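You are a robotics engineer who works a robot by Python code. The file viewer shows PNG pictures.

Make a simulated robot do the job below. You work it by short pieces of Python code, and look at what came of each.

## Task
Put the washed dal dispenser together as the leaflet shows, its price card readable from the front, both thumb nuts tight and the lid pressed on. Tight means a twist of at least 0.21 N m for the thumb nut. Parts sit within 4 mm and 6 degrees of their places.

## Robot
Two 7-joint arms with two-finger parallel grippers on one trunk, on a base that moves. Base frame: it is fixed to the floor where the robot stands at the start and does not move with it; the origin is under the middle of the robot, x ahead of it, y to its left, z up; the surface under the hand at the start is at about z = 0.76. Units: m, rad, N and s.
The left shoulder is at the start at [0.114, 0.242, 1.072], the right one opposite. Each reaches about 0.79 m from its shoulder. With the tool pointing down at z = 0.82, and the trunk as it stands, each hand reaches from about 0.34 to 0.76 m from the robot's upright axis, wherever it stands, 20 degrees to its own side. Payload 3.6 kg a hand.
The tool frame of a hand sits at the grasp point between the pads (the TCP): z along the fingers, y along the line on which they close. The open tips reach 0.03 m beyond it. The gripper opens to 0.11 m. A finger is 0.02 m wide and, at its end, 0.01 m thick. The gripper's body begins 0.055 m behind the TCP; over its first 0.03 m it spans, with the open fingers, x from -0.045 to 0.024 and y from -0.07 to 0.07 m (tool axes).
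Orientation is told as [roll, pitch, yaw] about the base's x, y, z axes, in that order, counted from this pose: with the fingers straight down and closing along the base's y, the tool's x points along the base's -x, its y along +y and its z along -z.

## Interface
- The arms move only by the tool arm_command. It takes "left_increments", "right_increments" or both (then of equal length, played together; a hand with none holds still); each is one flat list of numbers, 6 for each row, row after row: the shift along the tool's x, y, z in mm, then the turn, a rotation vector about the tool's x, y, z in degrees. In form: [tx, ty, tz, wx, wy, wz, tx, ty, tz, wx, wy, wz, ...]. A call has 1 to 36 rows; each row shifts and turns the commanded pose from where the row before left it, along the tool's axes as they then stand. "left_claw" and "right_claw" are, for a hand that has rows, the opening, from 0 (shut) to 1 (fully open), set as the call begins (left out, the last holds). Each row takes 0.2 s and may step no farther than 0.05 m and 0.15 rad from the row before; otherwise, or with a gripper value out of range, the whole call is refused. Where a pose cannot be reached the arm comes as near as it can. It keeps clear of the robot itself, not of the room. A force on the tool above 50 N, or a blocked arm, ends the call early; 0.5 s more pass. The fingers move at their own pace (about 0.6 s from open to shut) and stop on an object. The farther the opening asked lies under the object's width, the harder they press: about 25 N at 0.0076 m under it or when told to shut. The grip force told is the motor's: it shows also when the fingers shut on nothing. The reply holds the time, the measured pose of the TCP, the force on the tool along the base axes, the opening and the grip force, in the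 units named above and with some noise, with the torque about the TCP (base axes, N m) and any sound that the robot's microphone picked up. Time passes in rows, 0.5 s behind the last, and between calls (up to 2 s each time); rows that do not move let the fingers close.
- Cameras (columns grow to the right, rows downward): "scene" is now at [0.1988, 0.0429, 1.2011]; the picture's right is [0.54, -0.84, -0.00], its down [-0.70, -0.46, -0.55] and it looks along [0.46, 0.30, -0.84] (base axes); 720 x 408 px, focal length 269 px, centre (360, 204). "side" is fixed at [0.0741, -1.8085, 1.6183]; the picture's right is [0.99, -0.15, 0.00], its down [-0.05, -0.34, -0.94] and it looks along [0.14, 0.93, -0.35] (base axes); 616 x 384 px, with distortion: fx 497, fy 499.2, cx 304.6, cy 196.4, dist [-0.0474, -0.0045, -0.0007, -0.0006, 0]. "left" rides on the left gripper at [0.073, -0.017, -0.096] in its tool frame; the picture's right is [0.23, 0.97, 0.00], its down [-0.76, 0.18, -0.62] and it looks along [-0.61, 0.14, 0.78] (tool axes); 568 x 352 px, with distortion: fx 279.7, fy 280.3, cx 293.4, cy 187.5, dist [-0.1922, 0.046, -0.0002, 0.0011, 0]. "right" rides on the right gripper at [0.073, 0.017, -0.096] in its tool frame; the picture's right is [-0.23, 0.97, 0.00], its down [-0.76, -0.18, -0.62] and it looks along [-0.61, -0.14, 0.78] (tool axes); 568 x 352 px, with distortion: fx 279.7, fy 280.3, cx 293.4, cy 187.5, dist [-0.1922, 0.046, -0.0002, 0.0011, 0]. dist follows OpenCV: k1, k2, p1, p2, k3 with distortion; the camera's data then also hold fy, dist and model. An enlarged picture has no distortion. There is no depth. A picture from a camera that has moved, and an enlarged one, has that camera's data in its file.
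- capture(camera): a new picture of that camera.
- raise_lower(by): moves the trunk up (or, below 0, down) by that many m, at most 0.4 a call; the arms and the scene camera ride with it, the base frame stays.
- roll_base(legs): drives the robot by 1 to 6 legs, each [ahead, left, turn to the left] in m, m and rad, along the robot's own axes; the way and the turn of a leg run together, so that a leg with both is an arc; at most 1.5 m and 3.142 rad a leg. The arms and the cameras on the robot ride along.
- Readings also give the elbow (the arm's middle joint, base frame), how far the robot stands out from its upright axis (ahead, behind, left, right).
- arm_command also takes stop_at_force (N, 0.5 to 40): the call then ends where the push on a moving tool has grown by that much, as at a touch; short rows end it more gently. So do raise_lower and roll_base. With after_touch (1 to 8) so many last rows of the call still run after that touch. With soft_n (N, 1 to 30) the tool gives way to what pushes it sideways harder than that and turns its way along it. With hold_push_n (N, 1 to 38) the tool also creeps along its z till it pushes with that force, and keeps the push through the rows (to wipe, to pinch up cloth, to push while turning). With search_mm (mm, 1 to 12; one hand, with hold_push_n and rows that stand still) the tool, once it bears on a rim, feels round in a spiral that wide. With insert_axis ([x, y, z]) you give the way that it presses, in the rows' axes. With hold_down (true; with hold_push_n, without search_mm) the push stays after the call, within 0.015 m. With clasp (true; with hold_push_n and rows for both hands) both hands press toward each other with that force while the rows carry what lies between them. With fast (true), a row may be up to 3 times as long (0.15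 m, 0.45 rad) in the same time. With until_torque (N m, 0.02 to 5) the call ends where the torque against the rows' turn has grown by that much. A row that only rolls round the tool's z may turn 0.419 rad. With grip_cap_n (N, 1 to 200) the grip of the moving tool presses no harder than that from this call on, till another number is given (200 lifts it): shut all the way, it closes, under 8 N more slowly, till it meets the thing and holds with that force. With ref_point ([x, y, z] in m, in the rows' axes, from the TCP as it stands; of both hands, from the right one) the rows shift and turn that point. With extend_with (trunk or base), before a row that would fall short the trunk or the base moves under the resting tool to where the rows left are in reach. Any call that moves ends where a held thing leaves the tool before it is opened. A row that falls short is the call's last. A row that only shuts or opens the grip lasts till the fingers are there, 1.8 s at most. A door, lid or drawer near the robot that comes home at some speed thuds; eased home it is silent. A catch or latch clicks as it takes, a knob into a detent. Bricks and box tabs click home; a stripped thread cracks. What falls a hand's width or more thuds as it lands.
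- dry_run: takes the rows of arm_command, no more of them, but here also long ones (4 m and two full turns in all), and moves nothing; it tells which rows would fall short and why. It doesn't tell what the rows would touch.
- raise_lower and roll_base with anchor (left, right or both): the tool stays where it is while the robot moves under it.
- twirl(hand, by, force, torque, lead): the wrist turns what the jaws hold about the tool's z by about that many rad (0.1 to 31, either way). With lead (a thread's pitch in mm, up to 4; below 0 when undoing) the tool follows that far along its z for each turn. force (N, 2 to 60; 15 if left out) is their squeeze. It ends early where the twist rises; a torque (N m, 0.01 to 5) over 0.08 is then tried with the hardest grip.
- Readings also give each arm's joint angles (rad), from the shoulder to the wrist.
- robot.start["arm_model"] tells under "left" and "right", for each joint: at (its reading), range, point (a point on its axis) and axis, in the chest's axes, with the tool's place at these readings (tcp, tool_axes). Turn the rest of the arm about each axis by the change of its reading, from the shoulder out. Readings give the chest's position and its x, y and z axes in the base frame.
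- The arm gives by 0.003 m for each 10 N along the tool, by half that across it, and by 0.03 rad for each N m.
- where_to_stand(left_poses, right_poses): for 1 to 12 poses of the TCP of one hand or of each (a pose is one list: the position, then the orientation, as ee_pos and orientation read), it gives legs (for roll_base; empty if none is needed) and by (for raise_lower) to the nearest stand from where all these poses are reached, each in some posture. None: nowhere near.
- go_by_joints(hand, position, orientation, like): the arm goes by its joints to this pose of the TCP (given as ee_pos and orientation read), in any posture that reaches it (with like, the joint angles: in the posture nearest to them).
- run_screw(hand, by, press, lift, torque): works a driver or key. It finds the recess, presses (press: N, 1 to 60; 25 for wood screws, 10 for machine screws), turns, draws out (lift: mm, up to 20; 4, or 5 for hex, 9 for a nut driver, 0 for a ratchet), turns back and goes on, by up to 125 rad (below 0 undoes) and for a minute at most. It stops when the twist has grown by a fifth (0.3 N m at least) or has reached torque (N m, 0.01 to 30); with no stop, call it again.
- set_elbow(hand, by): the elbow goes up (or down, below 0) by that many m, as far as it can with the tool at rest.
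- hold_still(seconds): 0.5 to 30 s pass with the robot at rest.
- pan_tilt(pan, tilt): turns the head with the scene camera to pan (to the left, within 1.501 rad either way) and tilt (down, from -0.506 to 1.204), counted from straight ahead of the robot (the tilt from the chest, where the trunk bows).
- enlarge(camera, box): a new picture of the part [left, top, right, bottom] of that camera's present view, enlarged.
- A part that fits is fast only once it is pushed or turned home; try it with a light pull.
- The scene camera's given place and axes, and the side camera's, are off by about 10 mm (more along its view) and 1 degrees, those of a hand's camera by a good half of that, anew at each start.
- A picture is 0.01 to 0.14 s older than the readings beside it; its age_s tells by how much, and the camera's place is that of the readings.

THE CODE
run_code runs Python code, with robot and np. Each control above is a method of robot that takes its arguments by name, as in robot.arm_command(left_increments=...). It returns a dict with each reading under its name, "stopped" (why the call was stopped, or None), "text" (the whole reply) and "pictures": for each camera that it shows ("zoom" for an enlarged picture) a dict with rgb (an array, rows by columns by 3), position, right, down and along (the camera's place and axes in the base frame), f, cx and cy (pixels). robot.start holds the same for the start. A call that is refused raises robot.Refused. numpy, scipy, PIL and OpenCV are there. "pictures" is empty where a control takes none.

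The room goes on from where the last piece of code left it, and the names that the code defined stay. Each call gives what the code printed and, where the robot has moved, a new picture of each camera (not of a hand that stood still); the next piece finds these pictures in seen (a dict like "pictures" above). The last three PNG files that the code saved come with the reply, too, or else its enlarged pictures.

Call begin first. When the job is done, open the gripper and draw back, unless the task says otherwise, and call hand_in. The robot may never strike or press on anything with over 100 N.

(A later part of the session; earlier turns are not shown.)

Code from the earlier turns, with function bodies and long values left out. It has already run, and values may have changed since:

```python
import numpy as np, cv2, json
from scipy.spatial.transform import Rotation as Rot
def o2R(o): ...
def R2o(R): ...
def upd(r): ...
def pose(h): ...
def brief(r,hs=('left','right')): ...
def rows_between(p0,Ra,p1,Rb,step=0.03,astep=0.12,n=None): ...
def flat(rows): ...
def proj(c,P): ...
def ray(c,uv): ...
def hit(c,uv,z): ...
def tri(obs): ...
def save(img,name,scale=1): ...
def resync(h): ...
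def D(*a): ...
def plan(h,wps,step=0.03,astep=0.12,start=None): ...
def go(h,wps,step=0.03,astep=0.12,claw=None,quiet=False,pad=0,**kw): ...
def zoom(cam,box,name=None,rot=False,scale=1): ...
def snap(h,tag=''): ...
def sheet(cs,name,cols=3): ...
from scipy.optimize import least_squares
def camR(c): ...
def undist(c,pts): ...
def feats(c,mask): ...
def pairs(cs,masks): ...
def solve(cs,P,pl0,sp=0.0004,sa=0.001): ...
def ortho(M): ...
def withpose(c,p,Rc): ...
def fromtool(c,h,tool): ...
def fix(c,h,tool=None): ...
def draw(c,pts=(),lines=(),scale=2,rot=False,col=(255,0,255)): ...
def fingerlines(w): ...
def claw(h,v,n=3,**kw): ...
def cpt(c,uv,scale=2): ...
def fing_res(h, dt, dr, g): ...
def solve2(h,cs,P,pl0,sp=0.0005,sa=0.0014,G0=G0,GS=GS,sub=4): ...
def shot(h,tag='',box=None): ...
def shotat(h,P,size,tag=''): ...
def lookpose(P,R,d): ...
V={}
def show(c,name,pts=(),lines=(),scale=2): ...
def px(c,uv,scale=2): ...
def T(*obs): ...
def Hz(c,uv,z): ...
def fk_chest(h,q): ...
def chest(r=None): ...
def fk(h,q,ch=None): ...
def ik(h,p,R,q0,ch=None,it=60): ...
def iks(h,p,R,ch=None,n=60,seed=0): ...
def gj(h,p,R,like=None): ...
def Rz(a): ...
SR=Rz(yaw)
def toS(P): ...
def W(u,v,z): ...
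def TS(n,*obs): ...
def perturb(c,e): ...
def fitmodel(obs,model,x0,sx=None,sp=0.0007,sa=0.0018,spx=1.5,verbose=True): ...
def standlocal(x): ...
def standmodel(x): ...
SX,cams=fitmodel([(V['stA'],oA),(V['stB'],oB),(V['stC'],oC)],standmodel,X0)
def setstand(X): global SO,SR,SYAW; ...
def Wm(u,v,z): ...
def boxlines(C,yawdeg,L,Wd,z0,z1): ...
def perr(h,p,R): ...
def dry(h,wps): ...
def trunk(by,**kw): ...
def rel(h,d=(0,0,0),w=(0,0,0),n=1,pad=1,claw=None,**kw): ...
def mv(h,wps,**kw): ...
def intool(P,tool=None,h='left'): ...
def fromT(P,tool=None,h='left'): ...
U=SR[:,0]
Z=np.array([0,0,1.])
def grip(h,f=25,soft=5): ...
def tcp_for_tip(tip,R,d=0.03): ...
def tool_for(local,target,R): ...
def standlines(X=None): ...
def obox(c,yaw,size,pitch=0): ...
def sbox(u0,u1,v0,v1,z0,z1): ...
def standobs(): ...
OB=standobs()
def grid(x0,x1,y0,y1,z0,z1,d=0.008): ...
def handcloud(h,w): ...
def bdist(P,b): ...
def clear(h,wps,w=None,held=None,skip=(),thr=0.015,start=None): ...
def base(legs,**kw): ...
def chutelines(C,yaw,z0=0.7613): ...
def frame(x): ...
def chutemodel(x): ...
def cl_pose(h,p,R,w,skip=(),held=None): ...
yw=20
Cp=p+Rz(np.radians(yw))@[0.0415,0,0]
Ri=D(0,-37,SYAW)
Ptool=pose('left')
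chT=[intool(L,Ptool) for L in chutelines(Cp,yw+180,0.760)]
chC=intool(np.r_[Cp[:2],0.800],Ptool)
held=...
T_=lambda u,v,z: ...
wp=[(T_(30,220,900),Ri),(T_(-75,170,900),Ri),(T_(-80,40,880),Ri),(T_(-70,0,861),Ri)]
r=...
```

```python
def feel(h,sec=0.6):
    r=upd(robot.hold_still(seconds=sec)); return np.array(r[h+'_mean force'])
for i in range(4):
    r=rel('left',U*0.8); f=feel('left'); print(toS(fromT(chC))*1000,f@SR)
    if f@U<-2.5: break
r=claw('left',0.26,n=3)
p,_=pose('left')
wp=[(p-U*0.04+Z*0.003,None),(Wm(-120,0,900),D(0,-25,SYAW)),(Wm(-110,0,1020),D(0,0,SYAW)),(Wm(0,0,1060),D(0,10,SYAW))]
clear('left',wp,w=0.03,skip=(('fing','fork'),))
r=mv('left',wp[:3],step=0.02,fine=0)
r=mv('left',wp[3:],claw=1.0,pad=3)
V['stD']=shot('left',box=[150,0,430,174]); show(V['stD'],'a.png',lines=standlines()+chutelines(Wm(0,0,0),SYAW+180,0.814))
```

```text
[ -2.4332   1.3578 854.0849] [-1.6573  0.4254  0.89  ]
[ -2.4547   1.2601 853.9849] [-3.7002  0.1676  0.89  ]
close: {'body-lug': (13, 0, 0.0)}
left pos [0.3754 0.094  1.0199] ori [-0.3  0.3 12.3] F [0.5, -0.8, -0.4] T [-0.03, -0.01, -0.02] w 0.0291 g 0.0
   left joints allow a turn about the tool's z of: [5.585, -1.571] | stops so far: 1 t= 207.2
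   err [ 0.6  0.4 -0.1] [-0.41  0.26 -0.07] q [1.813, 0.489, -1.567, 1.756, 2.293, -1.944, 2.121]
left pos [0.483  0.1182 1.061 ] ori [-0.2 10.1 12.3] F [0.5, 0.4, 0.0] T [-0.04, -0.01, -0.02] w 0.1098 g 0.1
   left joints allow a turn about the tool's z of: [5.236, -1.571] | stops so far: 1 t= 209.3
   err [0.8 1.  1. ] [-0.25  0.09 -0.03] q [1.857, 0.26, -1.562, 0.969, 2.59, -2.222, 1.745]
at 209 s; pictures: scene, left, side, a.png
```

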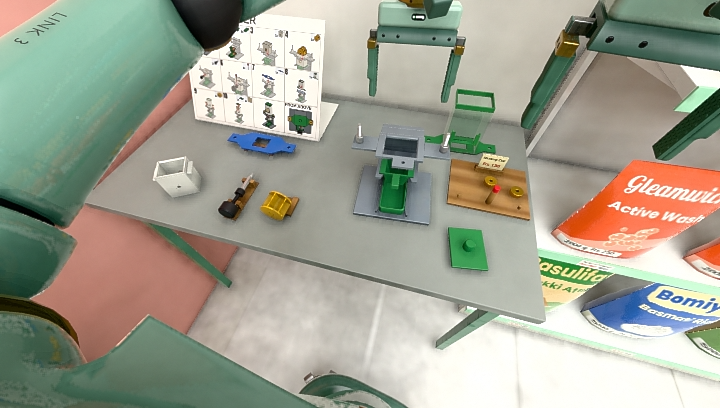

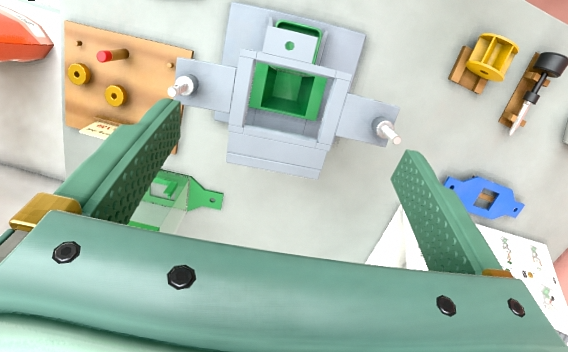

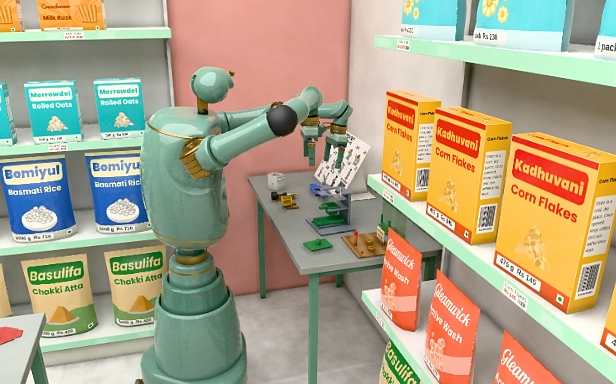

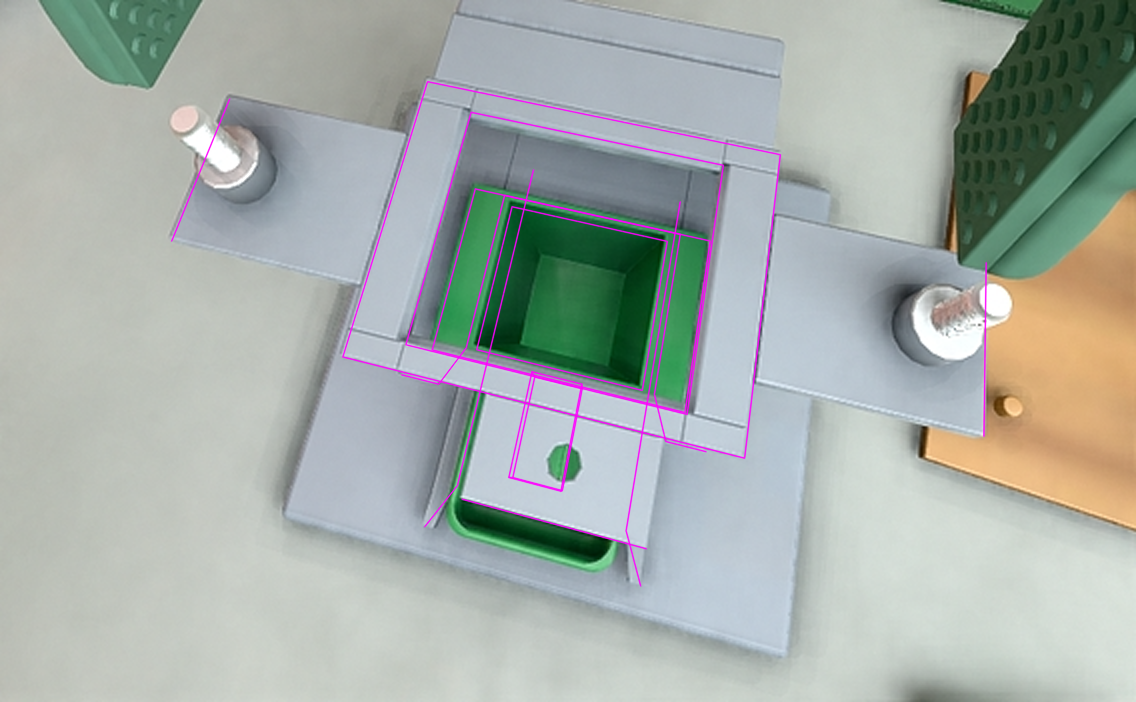

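```python
OB['chute']=sbox(-56,25,-38,38,814,855)
wp=[([0.38,0.40,1.06],D(0,5,10)),([0.30,0.61,0.97],D(0,5,10))]
clear('left',wp); dry('left',wp+[([0.33,0.66,0.95],D(0,15,-70))])
r=mv('left',wp,pad=3,fine=0); print(r['left_elbow'])
V['h3']=shotat('left',[0.285,0.625,0.82],0.17); show(V['h3'],'a.png')
r=mv('left',[([0.315,0.62,0.96],D(0,0,-130))],pad=3,fine=0); print(r['left_elbow'])
V['h4']=shotat('left',[0.285,0.625,0.81],0.19); show(V['h4'],'b.png')
```

```text
close: {}
every row is in reach
left pos [0.302  0.614  0.9685] ori [-0.2  4.8 10.3] F [-0.2, -0.2, -0.4] T [-0.01, -0.01, -0.01] w 0.1098 g 0.0
   left joints allow a turn about the tool's z of: [3.665, -2.269] | stops so far: 1 t= 214.0
   err [ 2.   4.  -1.5] [-0.14 -0.21  0.33] q [1.527, 1.461, -1.405, 1.319, 2.213, -1.977, 0.688]
[0.0366, 0.5477, 1.17]
left pos [0.3121 0.6162 0.9569] ori [  -0.1    0.3 -130.1] F [0.1, -0.5, -0.3] T [-0.02, 0.02, 0.0] w 0.1098 g 0.1
   left joints allow a turn about the tool's z of: [1.047, -4.712] | stops so far: 1 t= 218.9
   err [-2.9 -3.8 -3.1] [ 0.29 -0.1  -0.12] q [1.325, 1.471, -1.21, 1.346, 2.117, -1.845, -1.817]
[0.0324, 0.548, 1.1619]
at 219 s; pictures: scene, left, side, a.png, b.png
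```

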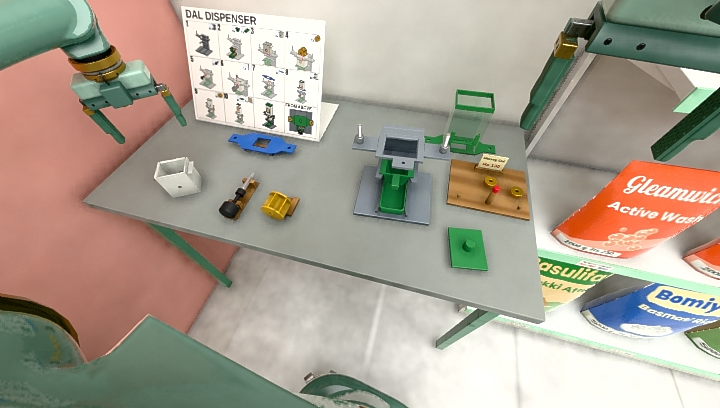

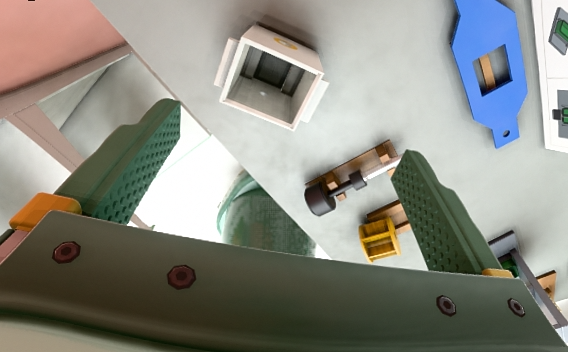

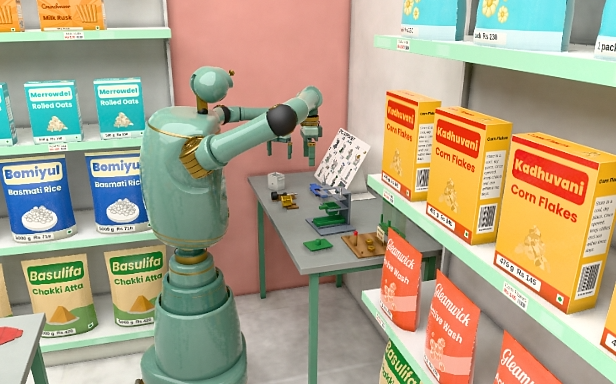

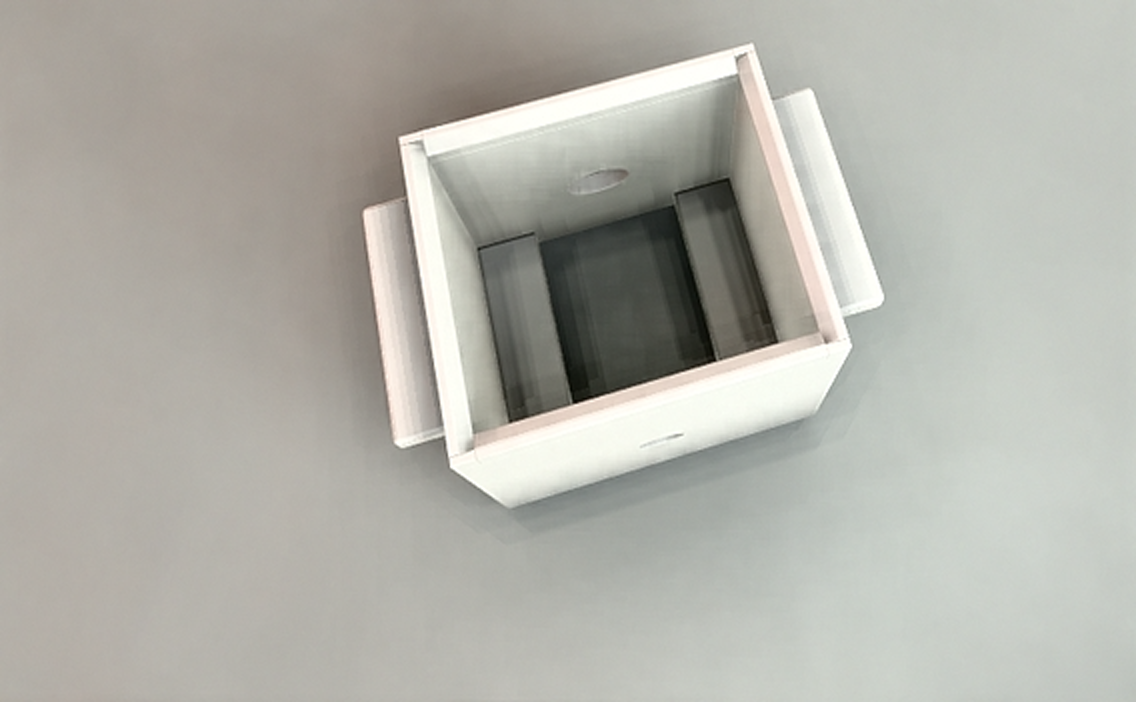

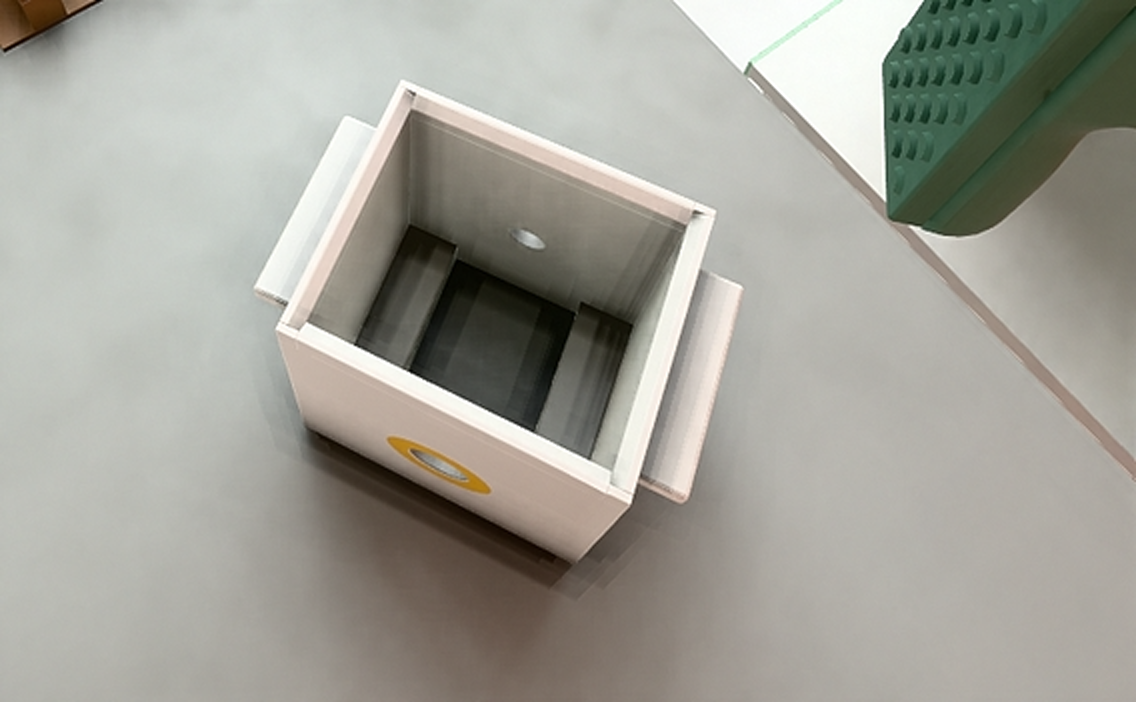

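```python
def houslocal(x):
    z=x['z']; L={}
    for s,n in ((1,'L'),(-1,'R')):
        for t,m in ((1,'ring'),(-1,'plain')):
            L[m+n]=(t*x['a'],s*x['b'],z); L['b'+m+n]=(t*x['a'],s*x['b'],z-x['H']); L['e'+m+n]=(t*x['ea'],s*x['eb'],z-x['ed'])
    L['ringO']=(x['a'],0,z-x['hd']);L['plainO']=(-x['a'],0,z-x['hd']);L['ringI']=(x['a']-x['t'],0,z-x['hd']);L['plainI']=(-x['a']+x['t'],0,z-x['hd'])
    return L
def housmodel(x):
    O,R=frame(x); return {k:O+R@np.array(v)/1000 for k,v in houslocal(x).items()}
o3=dict(ringL=(399,137),ringR=(752,43),plainR=(852,342),plainL=(450,458),bplainL=(510,507),bplainR=(816,412),eringL=(362,208),eplainL=(394,442),eringR=(810,87),eplainR=(885,299),plainO=(661,441),ringI=(598,181))
o2=dict(ringL=(187,91),plainL=(309,391),plainR=(695,202),bplainL=(352,486),bplainR=(652,332),eringL=(157,176),eplainL=(243,396),eplainR=(716,164),plainO=(505,367),ringI=(390,130))
o4=dict(ringR=(276,324),ringL=(634,494),plainR=(402,80),plainL=(716,213),bringR=(304,425),bringL=(577,561),eplainR=(346,115),eringR=(253,289),eplainL=(744,286),eringL=(689,496),ringO=(439,465),plainI=(527,238))
HX,cc=fitmodel([(V['h3'],o3),(V['h2'],o2),(V['h4'],o4)],housmodel,dict(x=285,y=623,yaw=33,z=836,a=28,b=32,H=75,ea=20,eb=42,ed=10,hd=42,t=4))
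```

```text
{'x': (294.54, 0.51), 'y': (622.39, 0.47), 'yaw': (38.64, 0.1), 'z': (838.95, 1.55), 'a': (26.18, 0.19), 'b': (32.58, 0.23), 'H': (76.07, 1.08), 'ea': (19.46, 0.15), 'eb': (42.26, 0.3), 'ed': (11.51, 0.39), 'hd': (46.12, 1.09), 't': (2.54, 0.43)}
 view err mm [-0.84  0.67 -0.72] deg [ 0.17 -0.02  0.05] rms 1.3 {'plainL': [-0.0, -4.0]}
 view err mm [ 0.31 -0.46 -0.28] deg [ 0.07  0.06 -0.03] rms 1.2 {}
 view err mm [ 0.44 -0.16  1.2 ] deg [-0.05  0.05 -0.02] rms 1.7 {'ringL': [1.0, -6.0]}
at 219 s; pictures: none, as the robot has not moved
```

```python
HC=np.array([HX['x'],HX['y'],0])/1000; Hy=HX['yaw']
def houslines(C,yaw,ztop):
    return boxlines(C,yaw,0.0524,0.065,ztop-0.076,ztop)+boxlines(C,yaw,0.039,0.0844,ztop-0.016,ztop-0.0115)[1:2]
OB['housing']=obox(HC+Z*0.799,Hy,[0.053,0.085,0.076])
Rh=D(0,0,Hy+90)
gh=HC+Z*(0.837-0.0125+0.03)
wp=[([0.30,0.62,0.96],D(0,0,-40)),([0.30,0.62,0.96],D(0,0,50)),(gh+Z*0.09,Rh),(gh+Z*0.035,Rh)]
clear('left',wp+[(gh,None)],w=0.075)
if dry('left',wp+[(gh,None)]):
    r=mv('left',wp,claw=0.68)
    V['h5']=shot('left',box=[150,10,450,230]); show(V['h5'],'a.png',lines=houslines(HC,Hy,0.837))
```

```text
close: {'fing-housing': (11, 4, 0.75)}
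every row is in reach
left pos [0.2943 0.6212 0.8878] ori [ -0.2   0.  128.6] F [0.5, 0.4, 0.3] T [0.01, 0.03, -0.02] w 0.075 g 0.2
   left joints allow a turn about the tool's z of: [5.585, -0.349] | stops so far: 1 t= 228.8
   err [-0.2 -1.2 -1.7] [ 0.14 -0.18 -0.07] q [1.127, 1.489, -1.236, 1.346, 2.039, -1.552, 2.55]
at 229 s; pictures: scene, left, side, a.png
```

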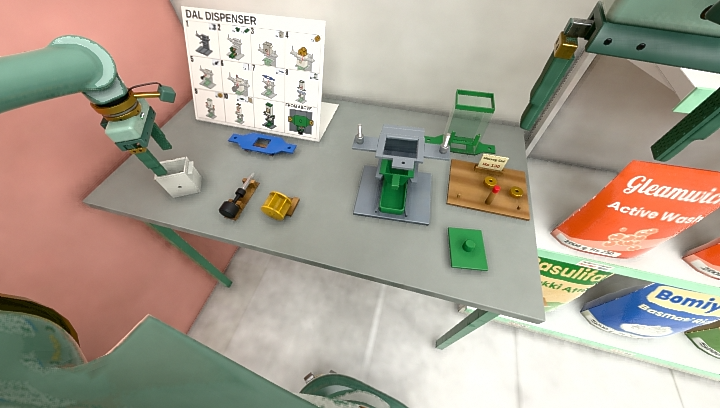

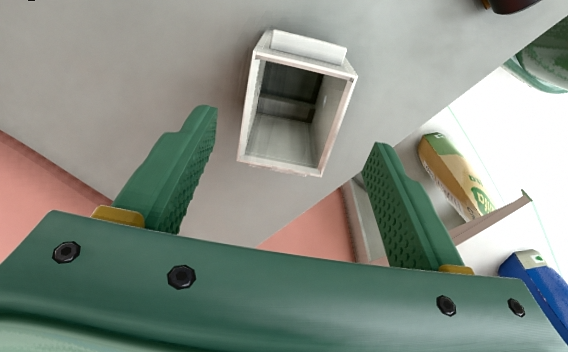

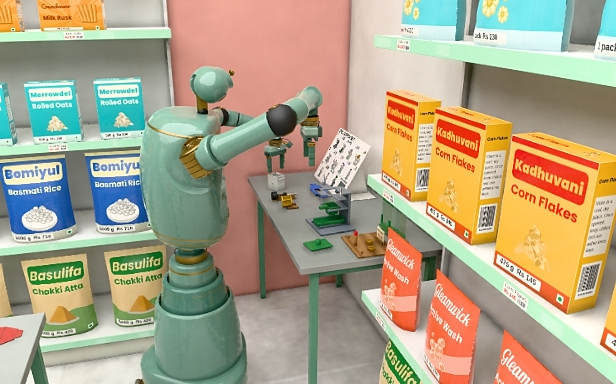

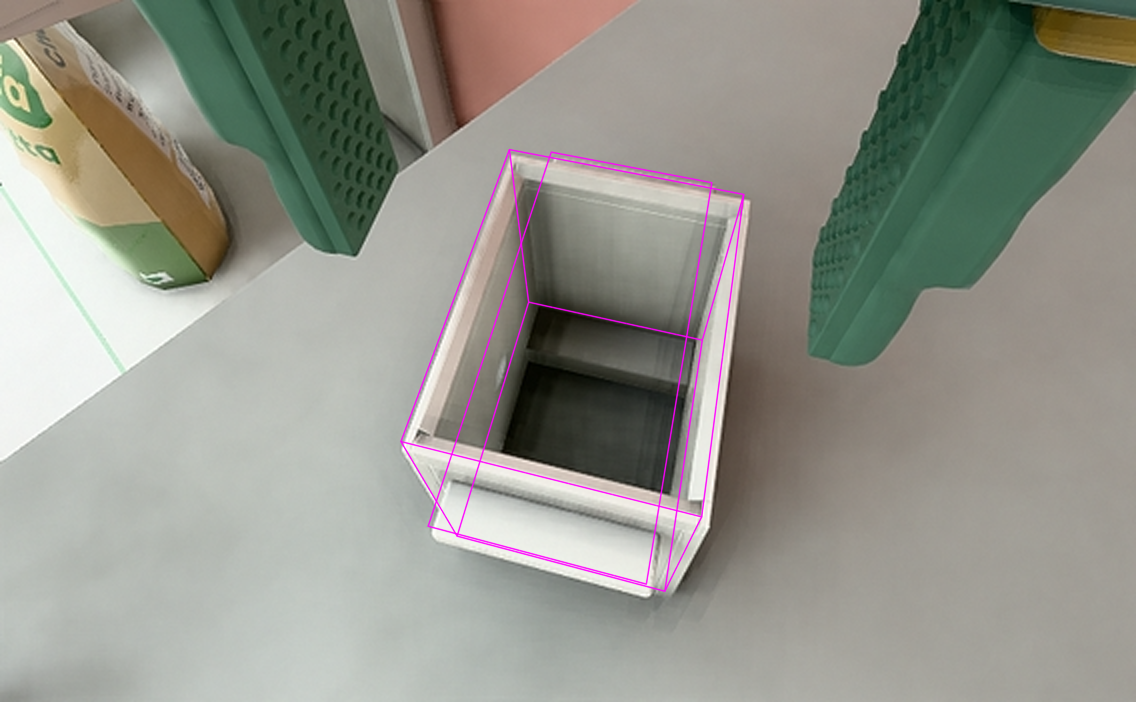

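```python
gh=gh+Rz(np.radians(Hy))@[0.0006,-0.0005,0]
r=mv('left',[(gh,Rh)],step=0.01,claw=0.58,stop_at_force=5)
r=grip('left',20,soft=4)
Ptool=pose('left'); hT=[intool(L,Ptool) for L in houslines(HC,Hy,0.837)]
r=mv('left',[(gh+Z*0.04,None)],step=0.01,fine=0)
V['h6']=shot('left',box=[170,40,440,240]); show(V['h6'],'a.png',lines=[fromT(L) for L in hT]); show(V['h6'],'b.png')
```

```text
left pos [0.2938 0.6214 0.8543] ori [  0.4  -0.2 128.6] F [0.2, 0.0, 0.5] T [0.0, -0.03, -0.02] w 0.0638 g 0.0
   left joints allow a turn about the tool's z of: [5.411, -0.524] | stops so far: 1 t= 231.3
   err [-1.5 -1.  -0.2] [-0.07  0.46 -0.01] q [1.07, 1.443, -1.258, 1.286, 2.011, -1.457, 2.494]
grip 0.0538 -> 0.0533 19.5 [-0.6, 0.1, 1.4] [0.0, 0.01, 0.01]
left pos [0.2948 0.6248 0.8949] ori [  0.5  -0.2 128.6] F [-0.4, 0.0, -1.6] T [-0.03, 0.03, -0.02] w 0.0533 g 20.0
   left joints allow a turn about the tool's z of: [5.585, -0.349] | stops so far: 1 t= 236.2
   err [-0.5  2.4  0.4] [-0.04  0.04  0.  ] q [1.126, 1.485, -1.211, 1.326, 2.056, -1.593, 2.55]
at 236 s; pictures: scene, left, side, a.png, b.png
```

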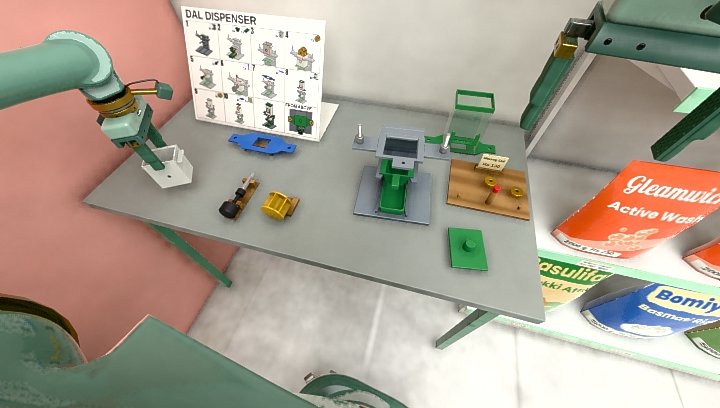

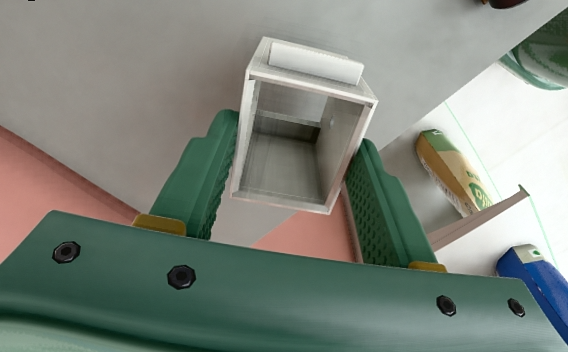

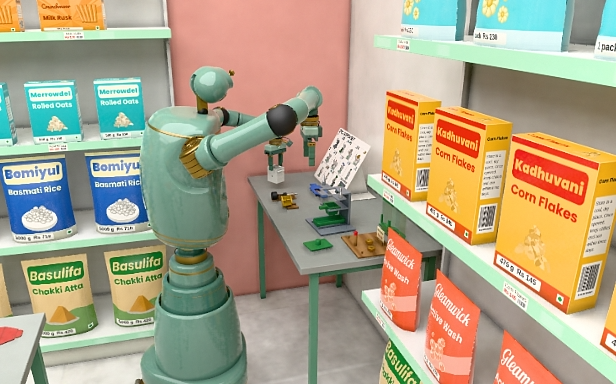

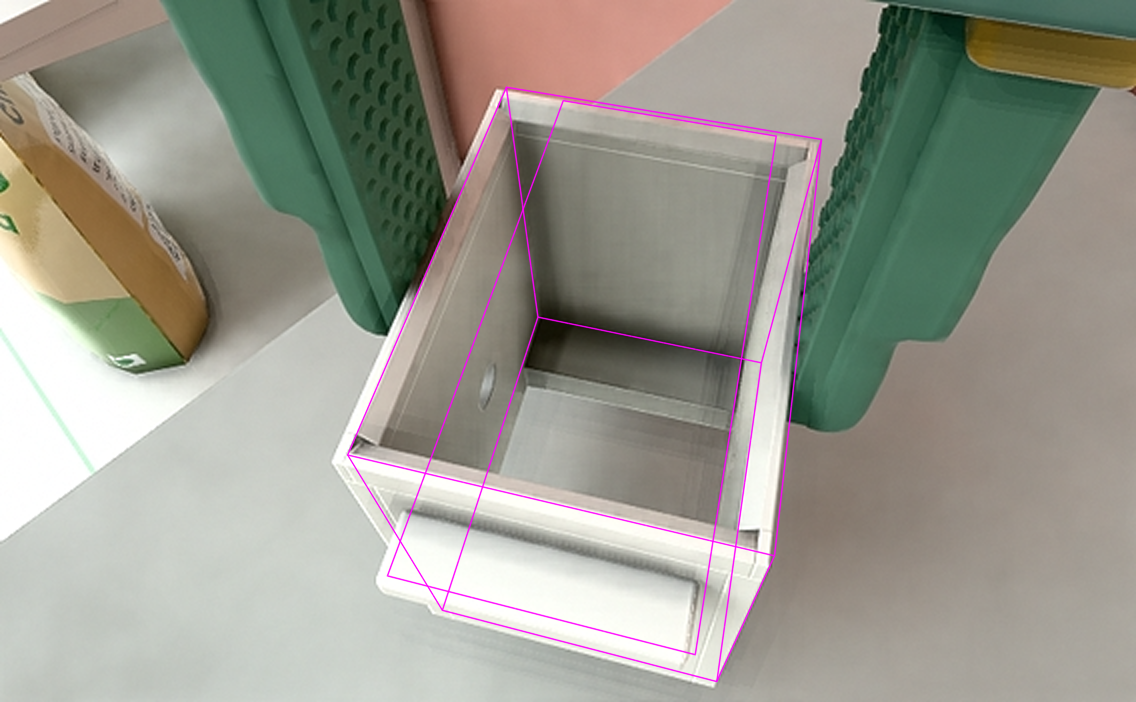

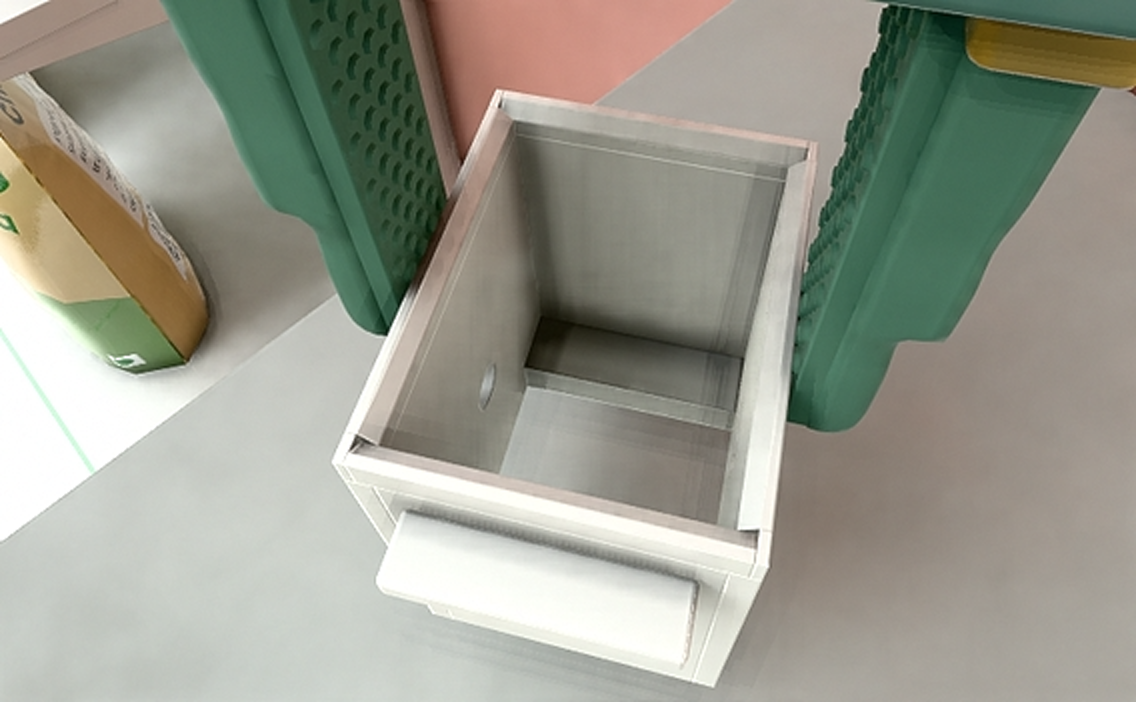

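```python
def fitpose(c,o,local,P0,R0_,dims=None,sd=None,sp=2.0,sa=2.0,spx=1.5):
    """pose of a rigid part (local points in mm) from one picture, near the guess P0,R0_ (world)"""
    dk=list(sd or {})
    def mod(x):
        d=dict(dims or {}); d.update({k:dims[k]+x[6+i]*sd[k] for i,k in enumerate(dk)})
        return local(d),P0+x[:3]*sp/1000,Rot.from_rotvec(np.radians(x[3:6]*sa)).as_matrix()@R0_,d
    def res(x):
        L,P,R,_=mod(x)
        return np.r_[((proj(c,np.array([P+R@np.array(L[a])/1000 for a in o]))-np.array([px(c,o[a]) for a in o]))*2/spx).ravel(),x]
    s=least_squares(res,np.zeros(6+len(dk))); L,P,R,d=mod(s.x)
    print('shift mm',np.round(s.x[:3]*sp,2),'turn deg',np.round(s.x[3:6]*sa,2),'rms px',round(float(np.sqrt(np.mean(s.fun[:2*len(o)]**2))*spx),2),{k:round(float(d[k]),2) for k in dk})
    return P,R,d
hd=dict(HX); hd.update(z=0,a=26.75,b=33.0)
tl=V['h6']['tool']
P0=fromT(intool(HC+Z*0.837,Ptool),tl); R0_=tl[1]@Ptool[1].T@Rz(np.radians(Hy))
o=dict(plainL=(499,90),ringL=(818,143),plainR=(332,461),ringR=(770,567),bringR=(714,686),bplainR=(432,613),eplainR=(376,580),eringR=(689,657))
P,R,hd=fitpose(V['h6'],o,houslocal,P0,R0_,hd,dict(a=0.1,b=0.4,H=1,ea=0.5,eb=0.5,ed=0.5),sa=0.7)
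hP=intool(P,tl); hR=tl[1].T@R; print(hP*1000,hR)
def place(locP,locR,P,R):
    """tool pose that puts the held part's frame at P,R"""
    Rt=R@locR.T; return (np.array(P)-Rt@locP,Rt)
held=grid(-.027,.027,-.033,.033,-.076,0,.005)@hR.T+hP
HR=Rz(np.radians(SYAW+180))
T_=lambda u,v,z:place(hP,hR,Wm(u,v,z),HR)
print(T_(0,0,932),np.degrees(R2o(T_(0,0,932)[1])))
del OB['housing']
wp=[([0.30,0.62,1.0],None),([0.33,0.50,1.07],D(0,0,50)),([0.38,0.36,1.09],D(0,0,-20)),T_(-10,60,1065),T_(0,0,1050),T_(0,0,1003)]
clear('left',wp,held=held); dry('left',wp+[T_(0,0,932)])
```

```text
shift mm [-0.21 -1.13 -0.53] turn deg [ 0.03  0.06 -0.05] rms px 1.01 {'a': 26.79, 'b': 32.84, 'H': 75.36, 'ea': 19.8, 'eb': 42.02, 'ed': 11.35}
[ 0.3266 -0.217  18.1304] [[ 0.0007 -1.     -0.0029]
 [-1.     -0.0007  0.0064]
 [-0.0064  0.0029 -1.    ]]
(array([0.4824, 0.117 , 0.9501]), array([[-0.2151,  0.9766,  0.0069],
       [ 0.9766,  0.2152, -0.0015],
       [-0.0029,  0.0064, -1.    ]])) [  0.3692  -0.1687 -77.5762]
close: {'held-plate': (10, 5, 1.0), 'held-wings': (10, 5, 1.0), 'held-lug': (13, 5, 1.0)}
every row is in reach
at 236 s; pictures: scene, side
```

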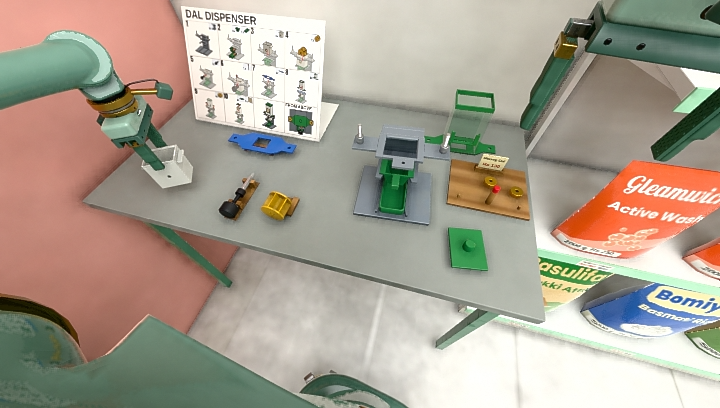

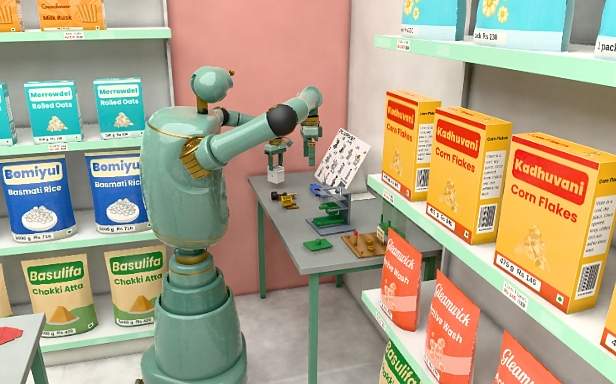

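```python
r=mv('left',wp,step=0.025,pad=2)
def partlines(P,R,a,b,H): return [np.array(L)@R.T+P for L in boxlines([0,0],0,2*a,2*b,-H,0)]
V['h7']=shot('left',box=[150,0,450,200]); show(V['h7'],'a.png',lines=standlines()); show(V['h7'],'b.png')
z=zoom('side',[290,160,370,220],'c.png',scale=1.5)
print(toS(fromT(hP))*1000)
```

```text
left pos [0.4839 0.1164 1.0207] ori [  0.3  -0.2 -77.4] F [0.0, 0.8, -0.8] T [0.0, 0.04, 0.01] w 0.0533 g 19.5
   left joints allow a turn about the tool's z of: [3.665, -3.316] | stops so far: 1 t= 246.2
   err [ 1.5 -0.6 -0.4] [-0.02  0.08  0.17] q [1.555, 0.3, -1.141, 1.227, 2.157, -2.36, 0.38]
[   1.3401   -0.9006 1002.5679]
at 246 s; pictures: scene, left, side, a.png, b.png, c.png
```

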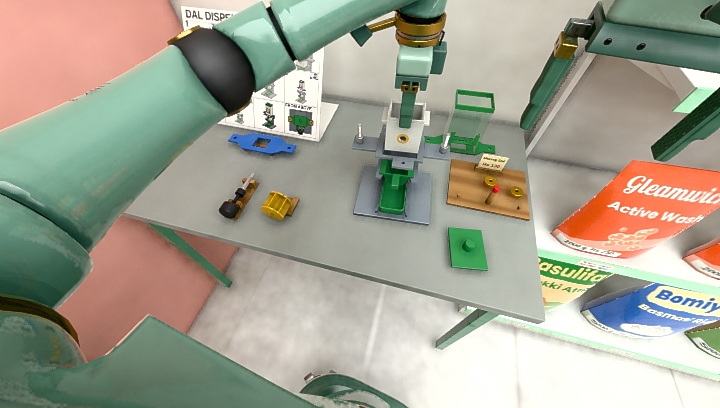

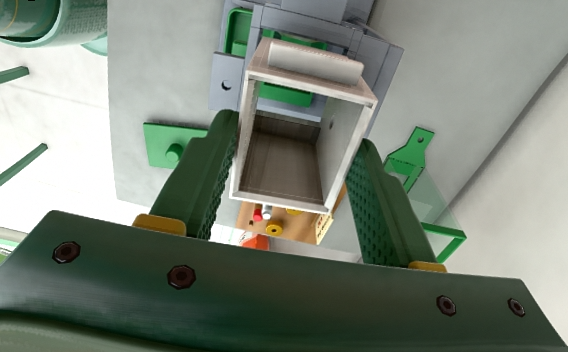

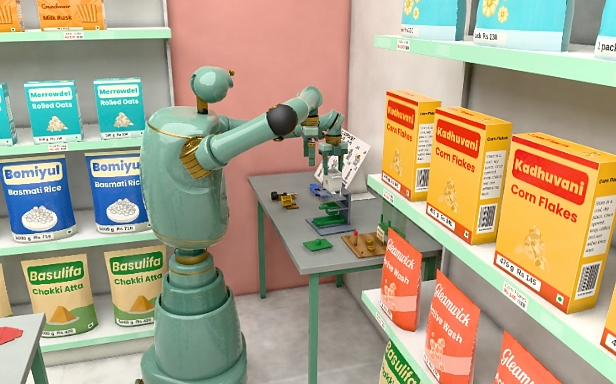

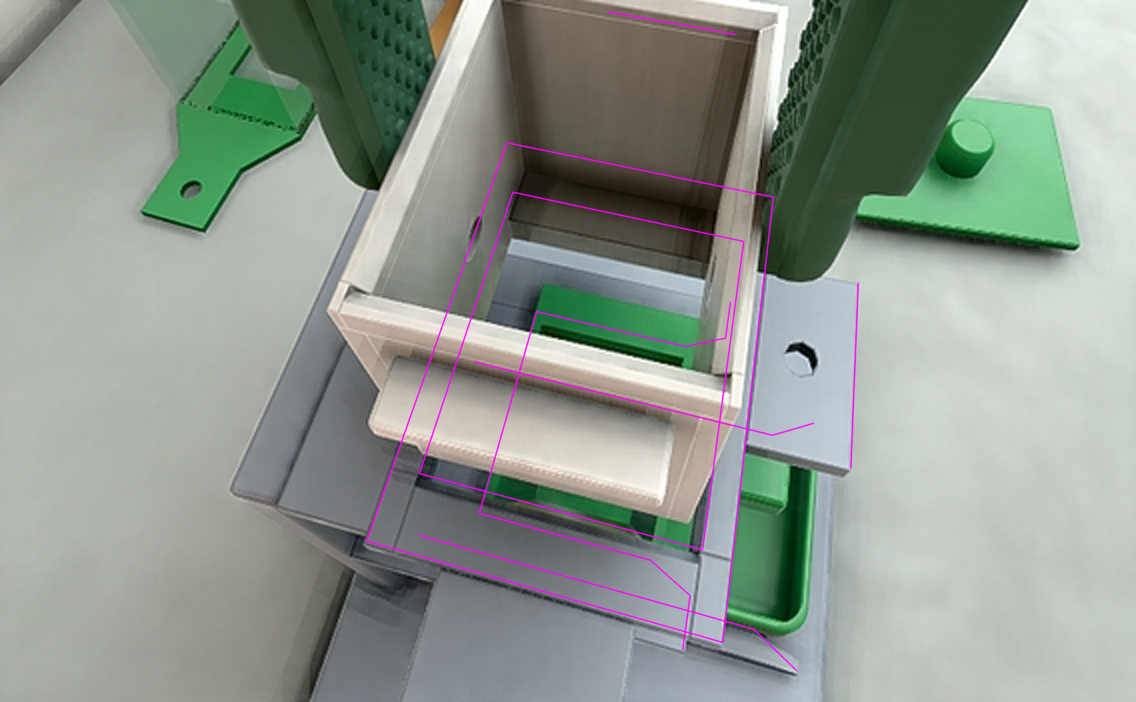

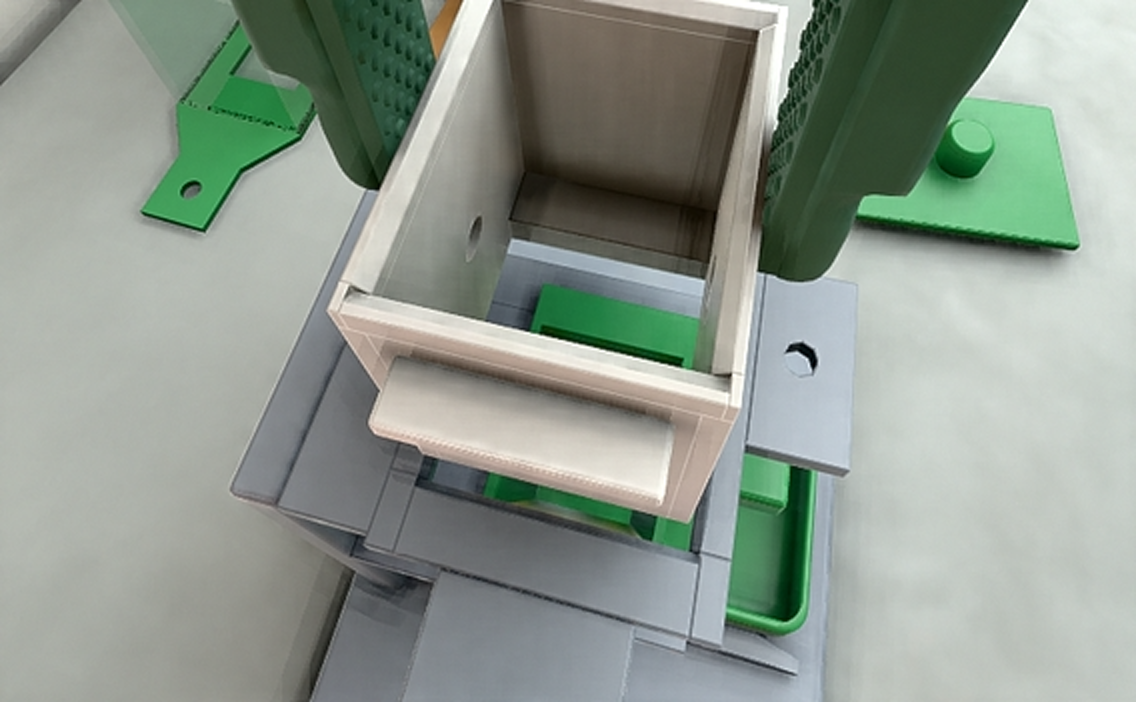

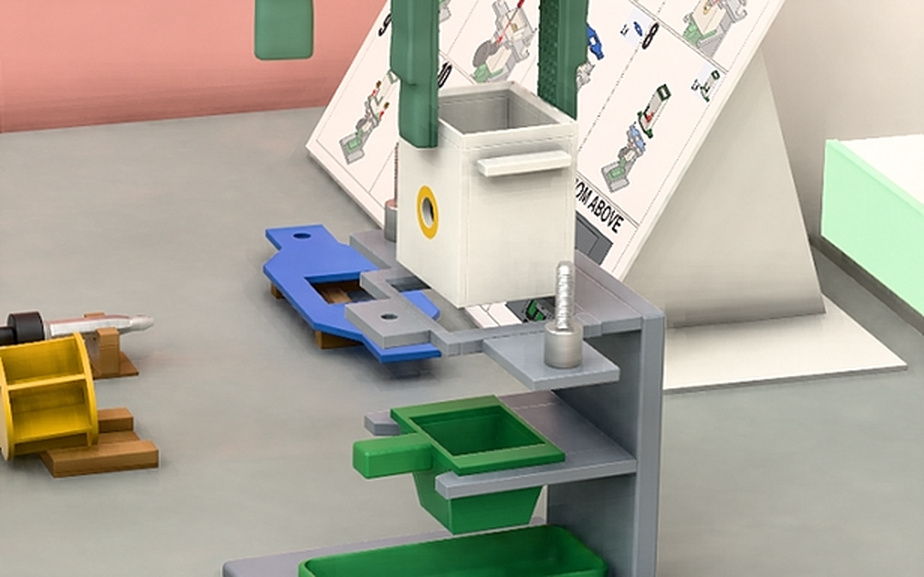

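```python
def seestand(c,o,local=standlocal,X=None):
    """stand frame as this picture sees it: returns origin and rotation"""
    X=X or SX; Pm=Wm(0,0,916)
    def loc(d): return {k:np.array(v)-[0,0,916] for k,v in local(X).items()}
    P,R,_=fitpose(c,o,loc,Pm,SR,sp=1.0,sa=0.15); return P-R@[0,0,0.916],R
O_,R_=seestand(V['h7'],dict(plateFL=(721,646),plateBL=(364,544),lugFL=(848,471),lugFR=(857,283),pin=(800,359),backL=(230,489),iFL=(699,553)))
bot=fromT(hP+hR@[0,0,-0.076],V['h7']['tool']); e=(bot-O_)@R_*1000; print('bottom rel',e)
Rrel=R_.T@V['h7']['tool'][1]@hR; ang=np.degrees(Rot.from_matrix(Rrel@Rz(np.pi).T).as_rotvec()); print(ang)
r=rel('left',-SR@[e[0],e[1],0]+Z*-5,-SR@ang*[0,0,1])
r=rel('left',(0,0,-20),n=10,stop_at_force=3); brief(r,('left',)); print(toS(fromT(hP))*1000)
z=zoom('side',[290,160,370,220],'c.png',scale=1.5)
```

```text
shift mm [ 0.09  0.6  -0.35] turn deg [-0.06  0.04  0.03] rms px 0.85 {}
bottom rel [  1.0069  -1.4775 926.921 ]
[0.0429 0.0268 0.1401]
left pos [0.4825 0.1176 0.9994] ori [  0.3  -0.2 -77.5] F [0.9, 0.5, -1.9] T [0.01, -0.01, -0.03] w 0.0533 g 19.3
   left joints allow a turn about the tool's z of: [3.491, -3.316] | stops so far: 1 t= 249.1
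[  0.2303   0.5719 981.2679]
at 249 s; pictures: scene, left, side, c.png
```

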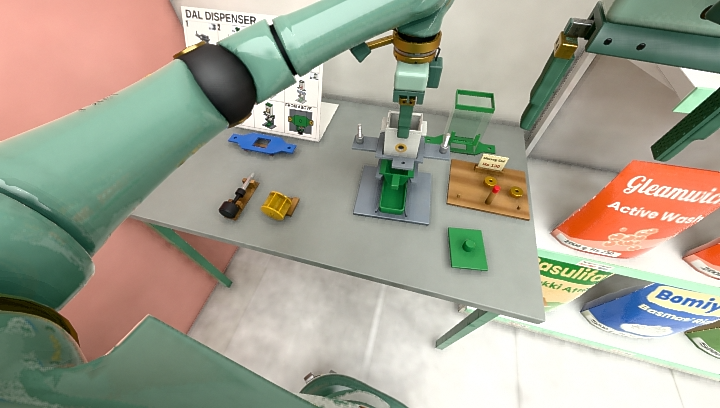

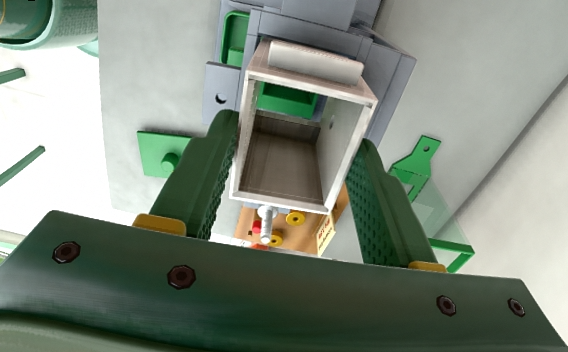

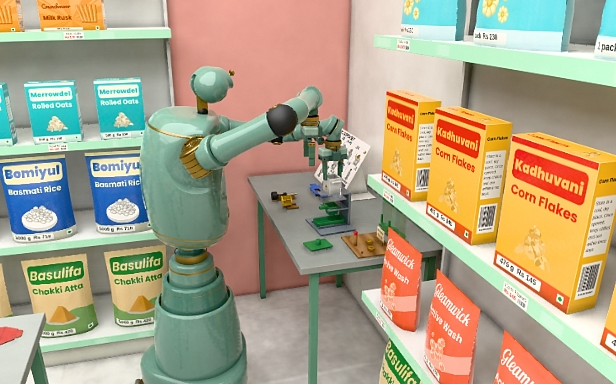

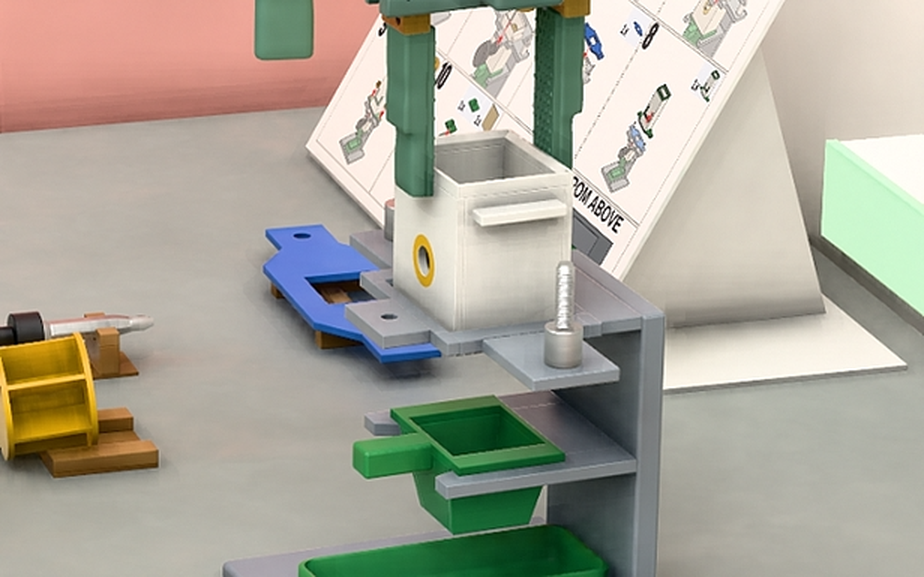

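```python
r=rel('left',(0,0,-42),n=12,stop_at_force=4); brief(r,('left',)); print(toS(fromT(hP))*1000)
if not r['stopped']:
    r=rel('left',(0,0,-14),n=9,stop_at_force=3); brief(r,('left',)); print(toS(fromT(hP))*1000)
z=zoom('side',[290,170,370,230],'c.png',scale=1.5)
```

```text
left pos [0.4821 0.1173 0.9568] ori [  0.5  -0.3 -77.5] F [0.0, 1.6, -1.4] T [0.05, -0.07, 0.01] w 0.0533 g 19.0
   left joints allow a turn about the tool's z of: [3.491, -2.967] | stops so far: 1 t= 252.1
[ -0.152    0.3105 938.6668]
left pos [0.4817 0.118  0.9508] ori [  0.4  -0.5 -77.5] F [-0.4, 0.7, -0.1] T [0.04, 0.05, -0.01] w 0.0533 g 19.7
STOPPED: stopped in row 6 (left hand): the force on the tool changed by as much as was asked; the commanded pose now lies on the row's line, as far along as the tool got
   left joints allow a turn about the tool's z of: [3.491, -2.967] | stops so far: 1 | stopped in row 6 (left hand): the force on the tool changed by as much as was asked; the commanded pose now lies on the row's line, as far along as the tool got t= 253.8
[ -0.4287   1.0437 932.6665]
at 254 s; pictures: scene, left, side, c.png
```

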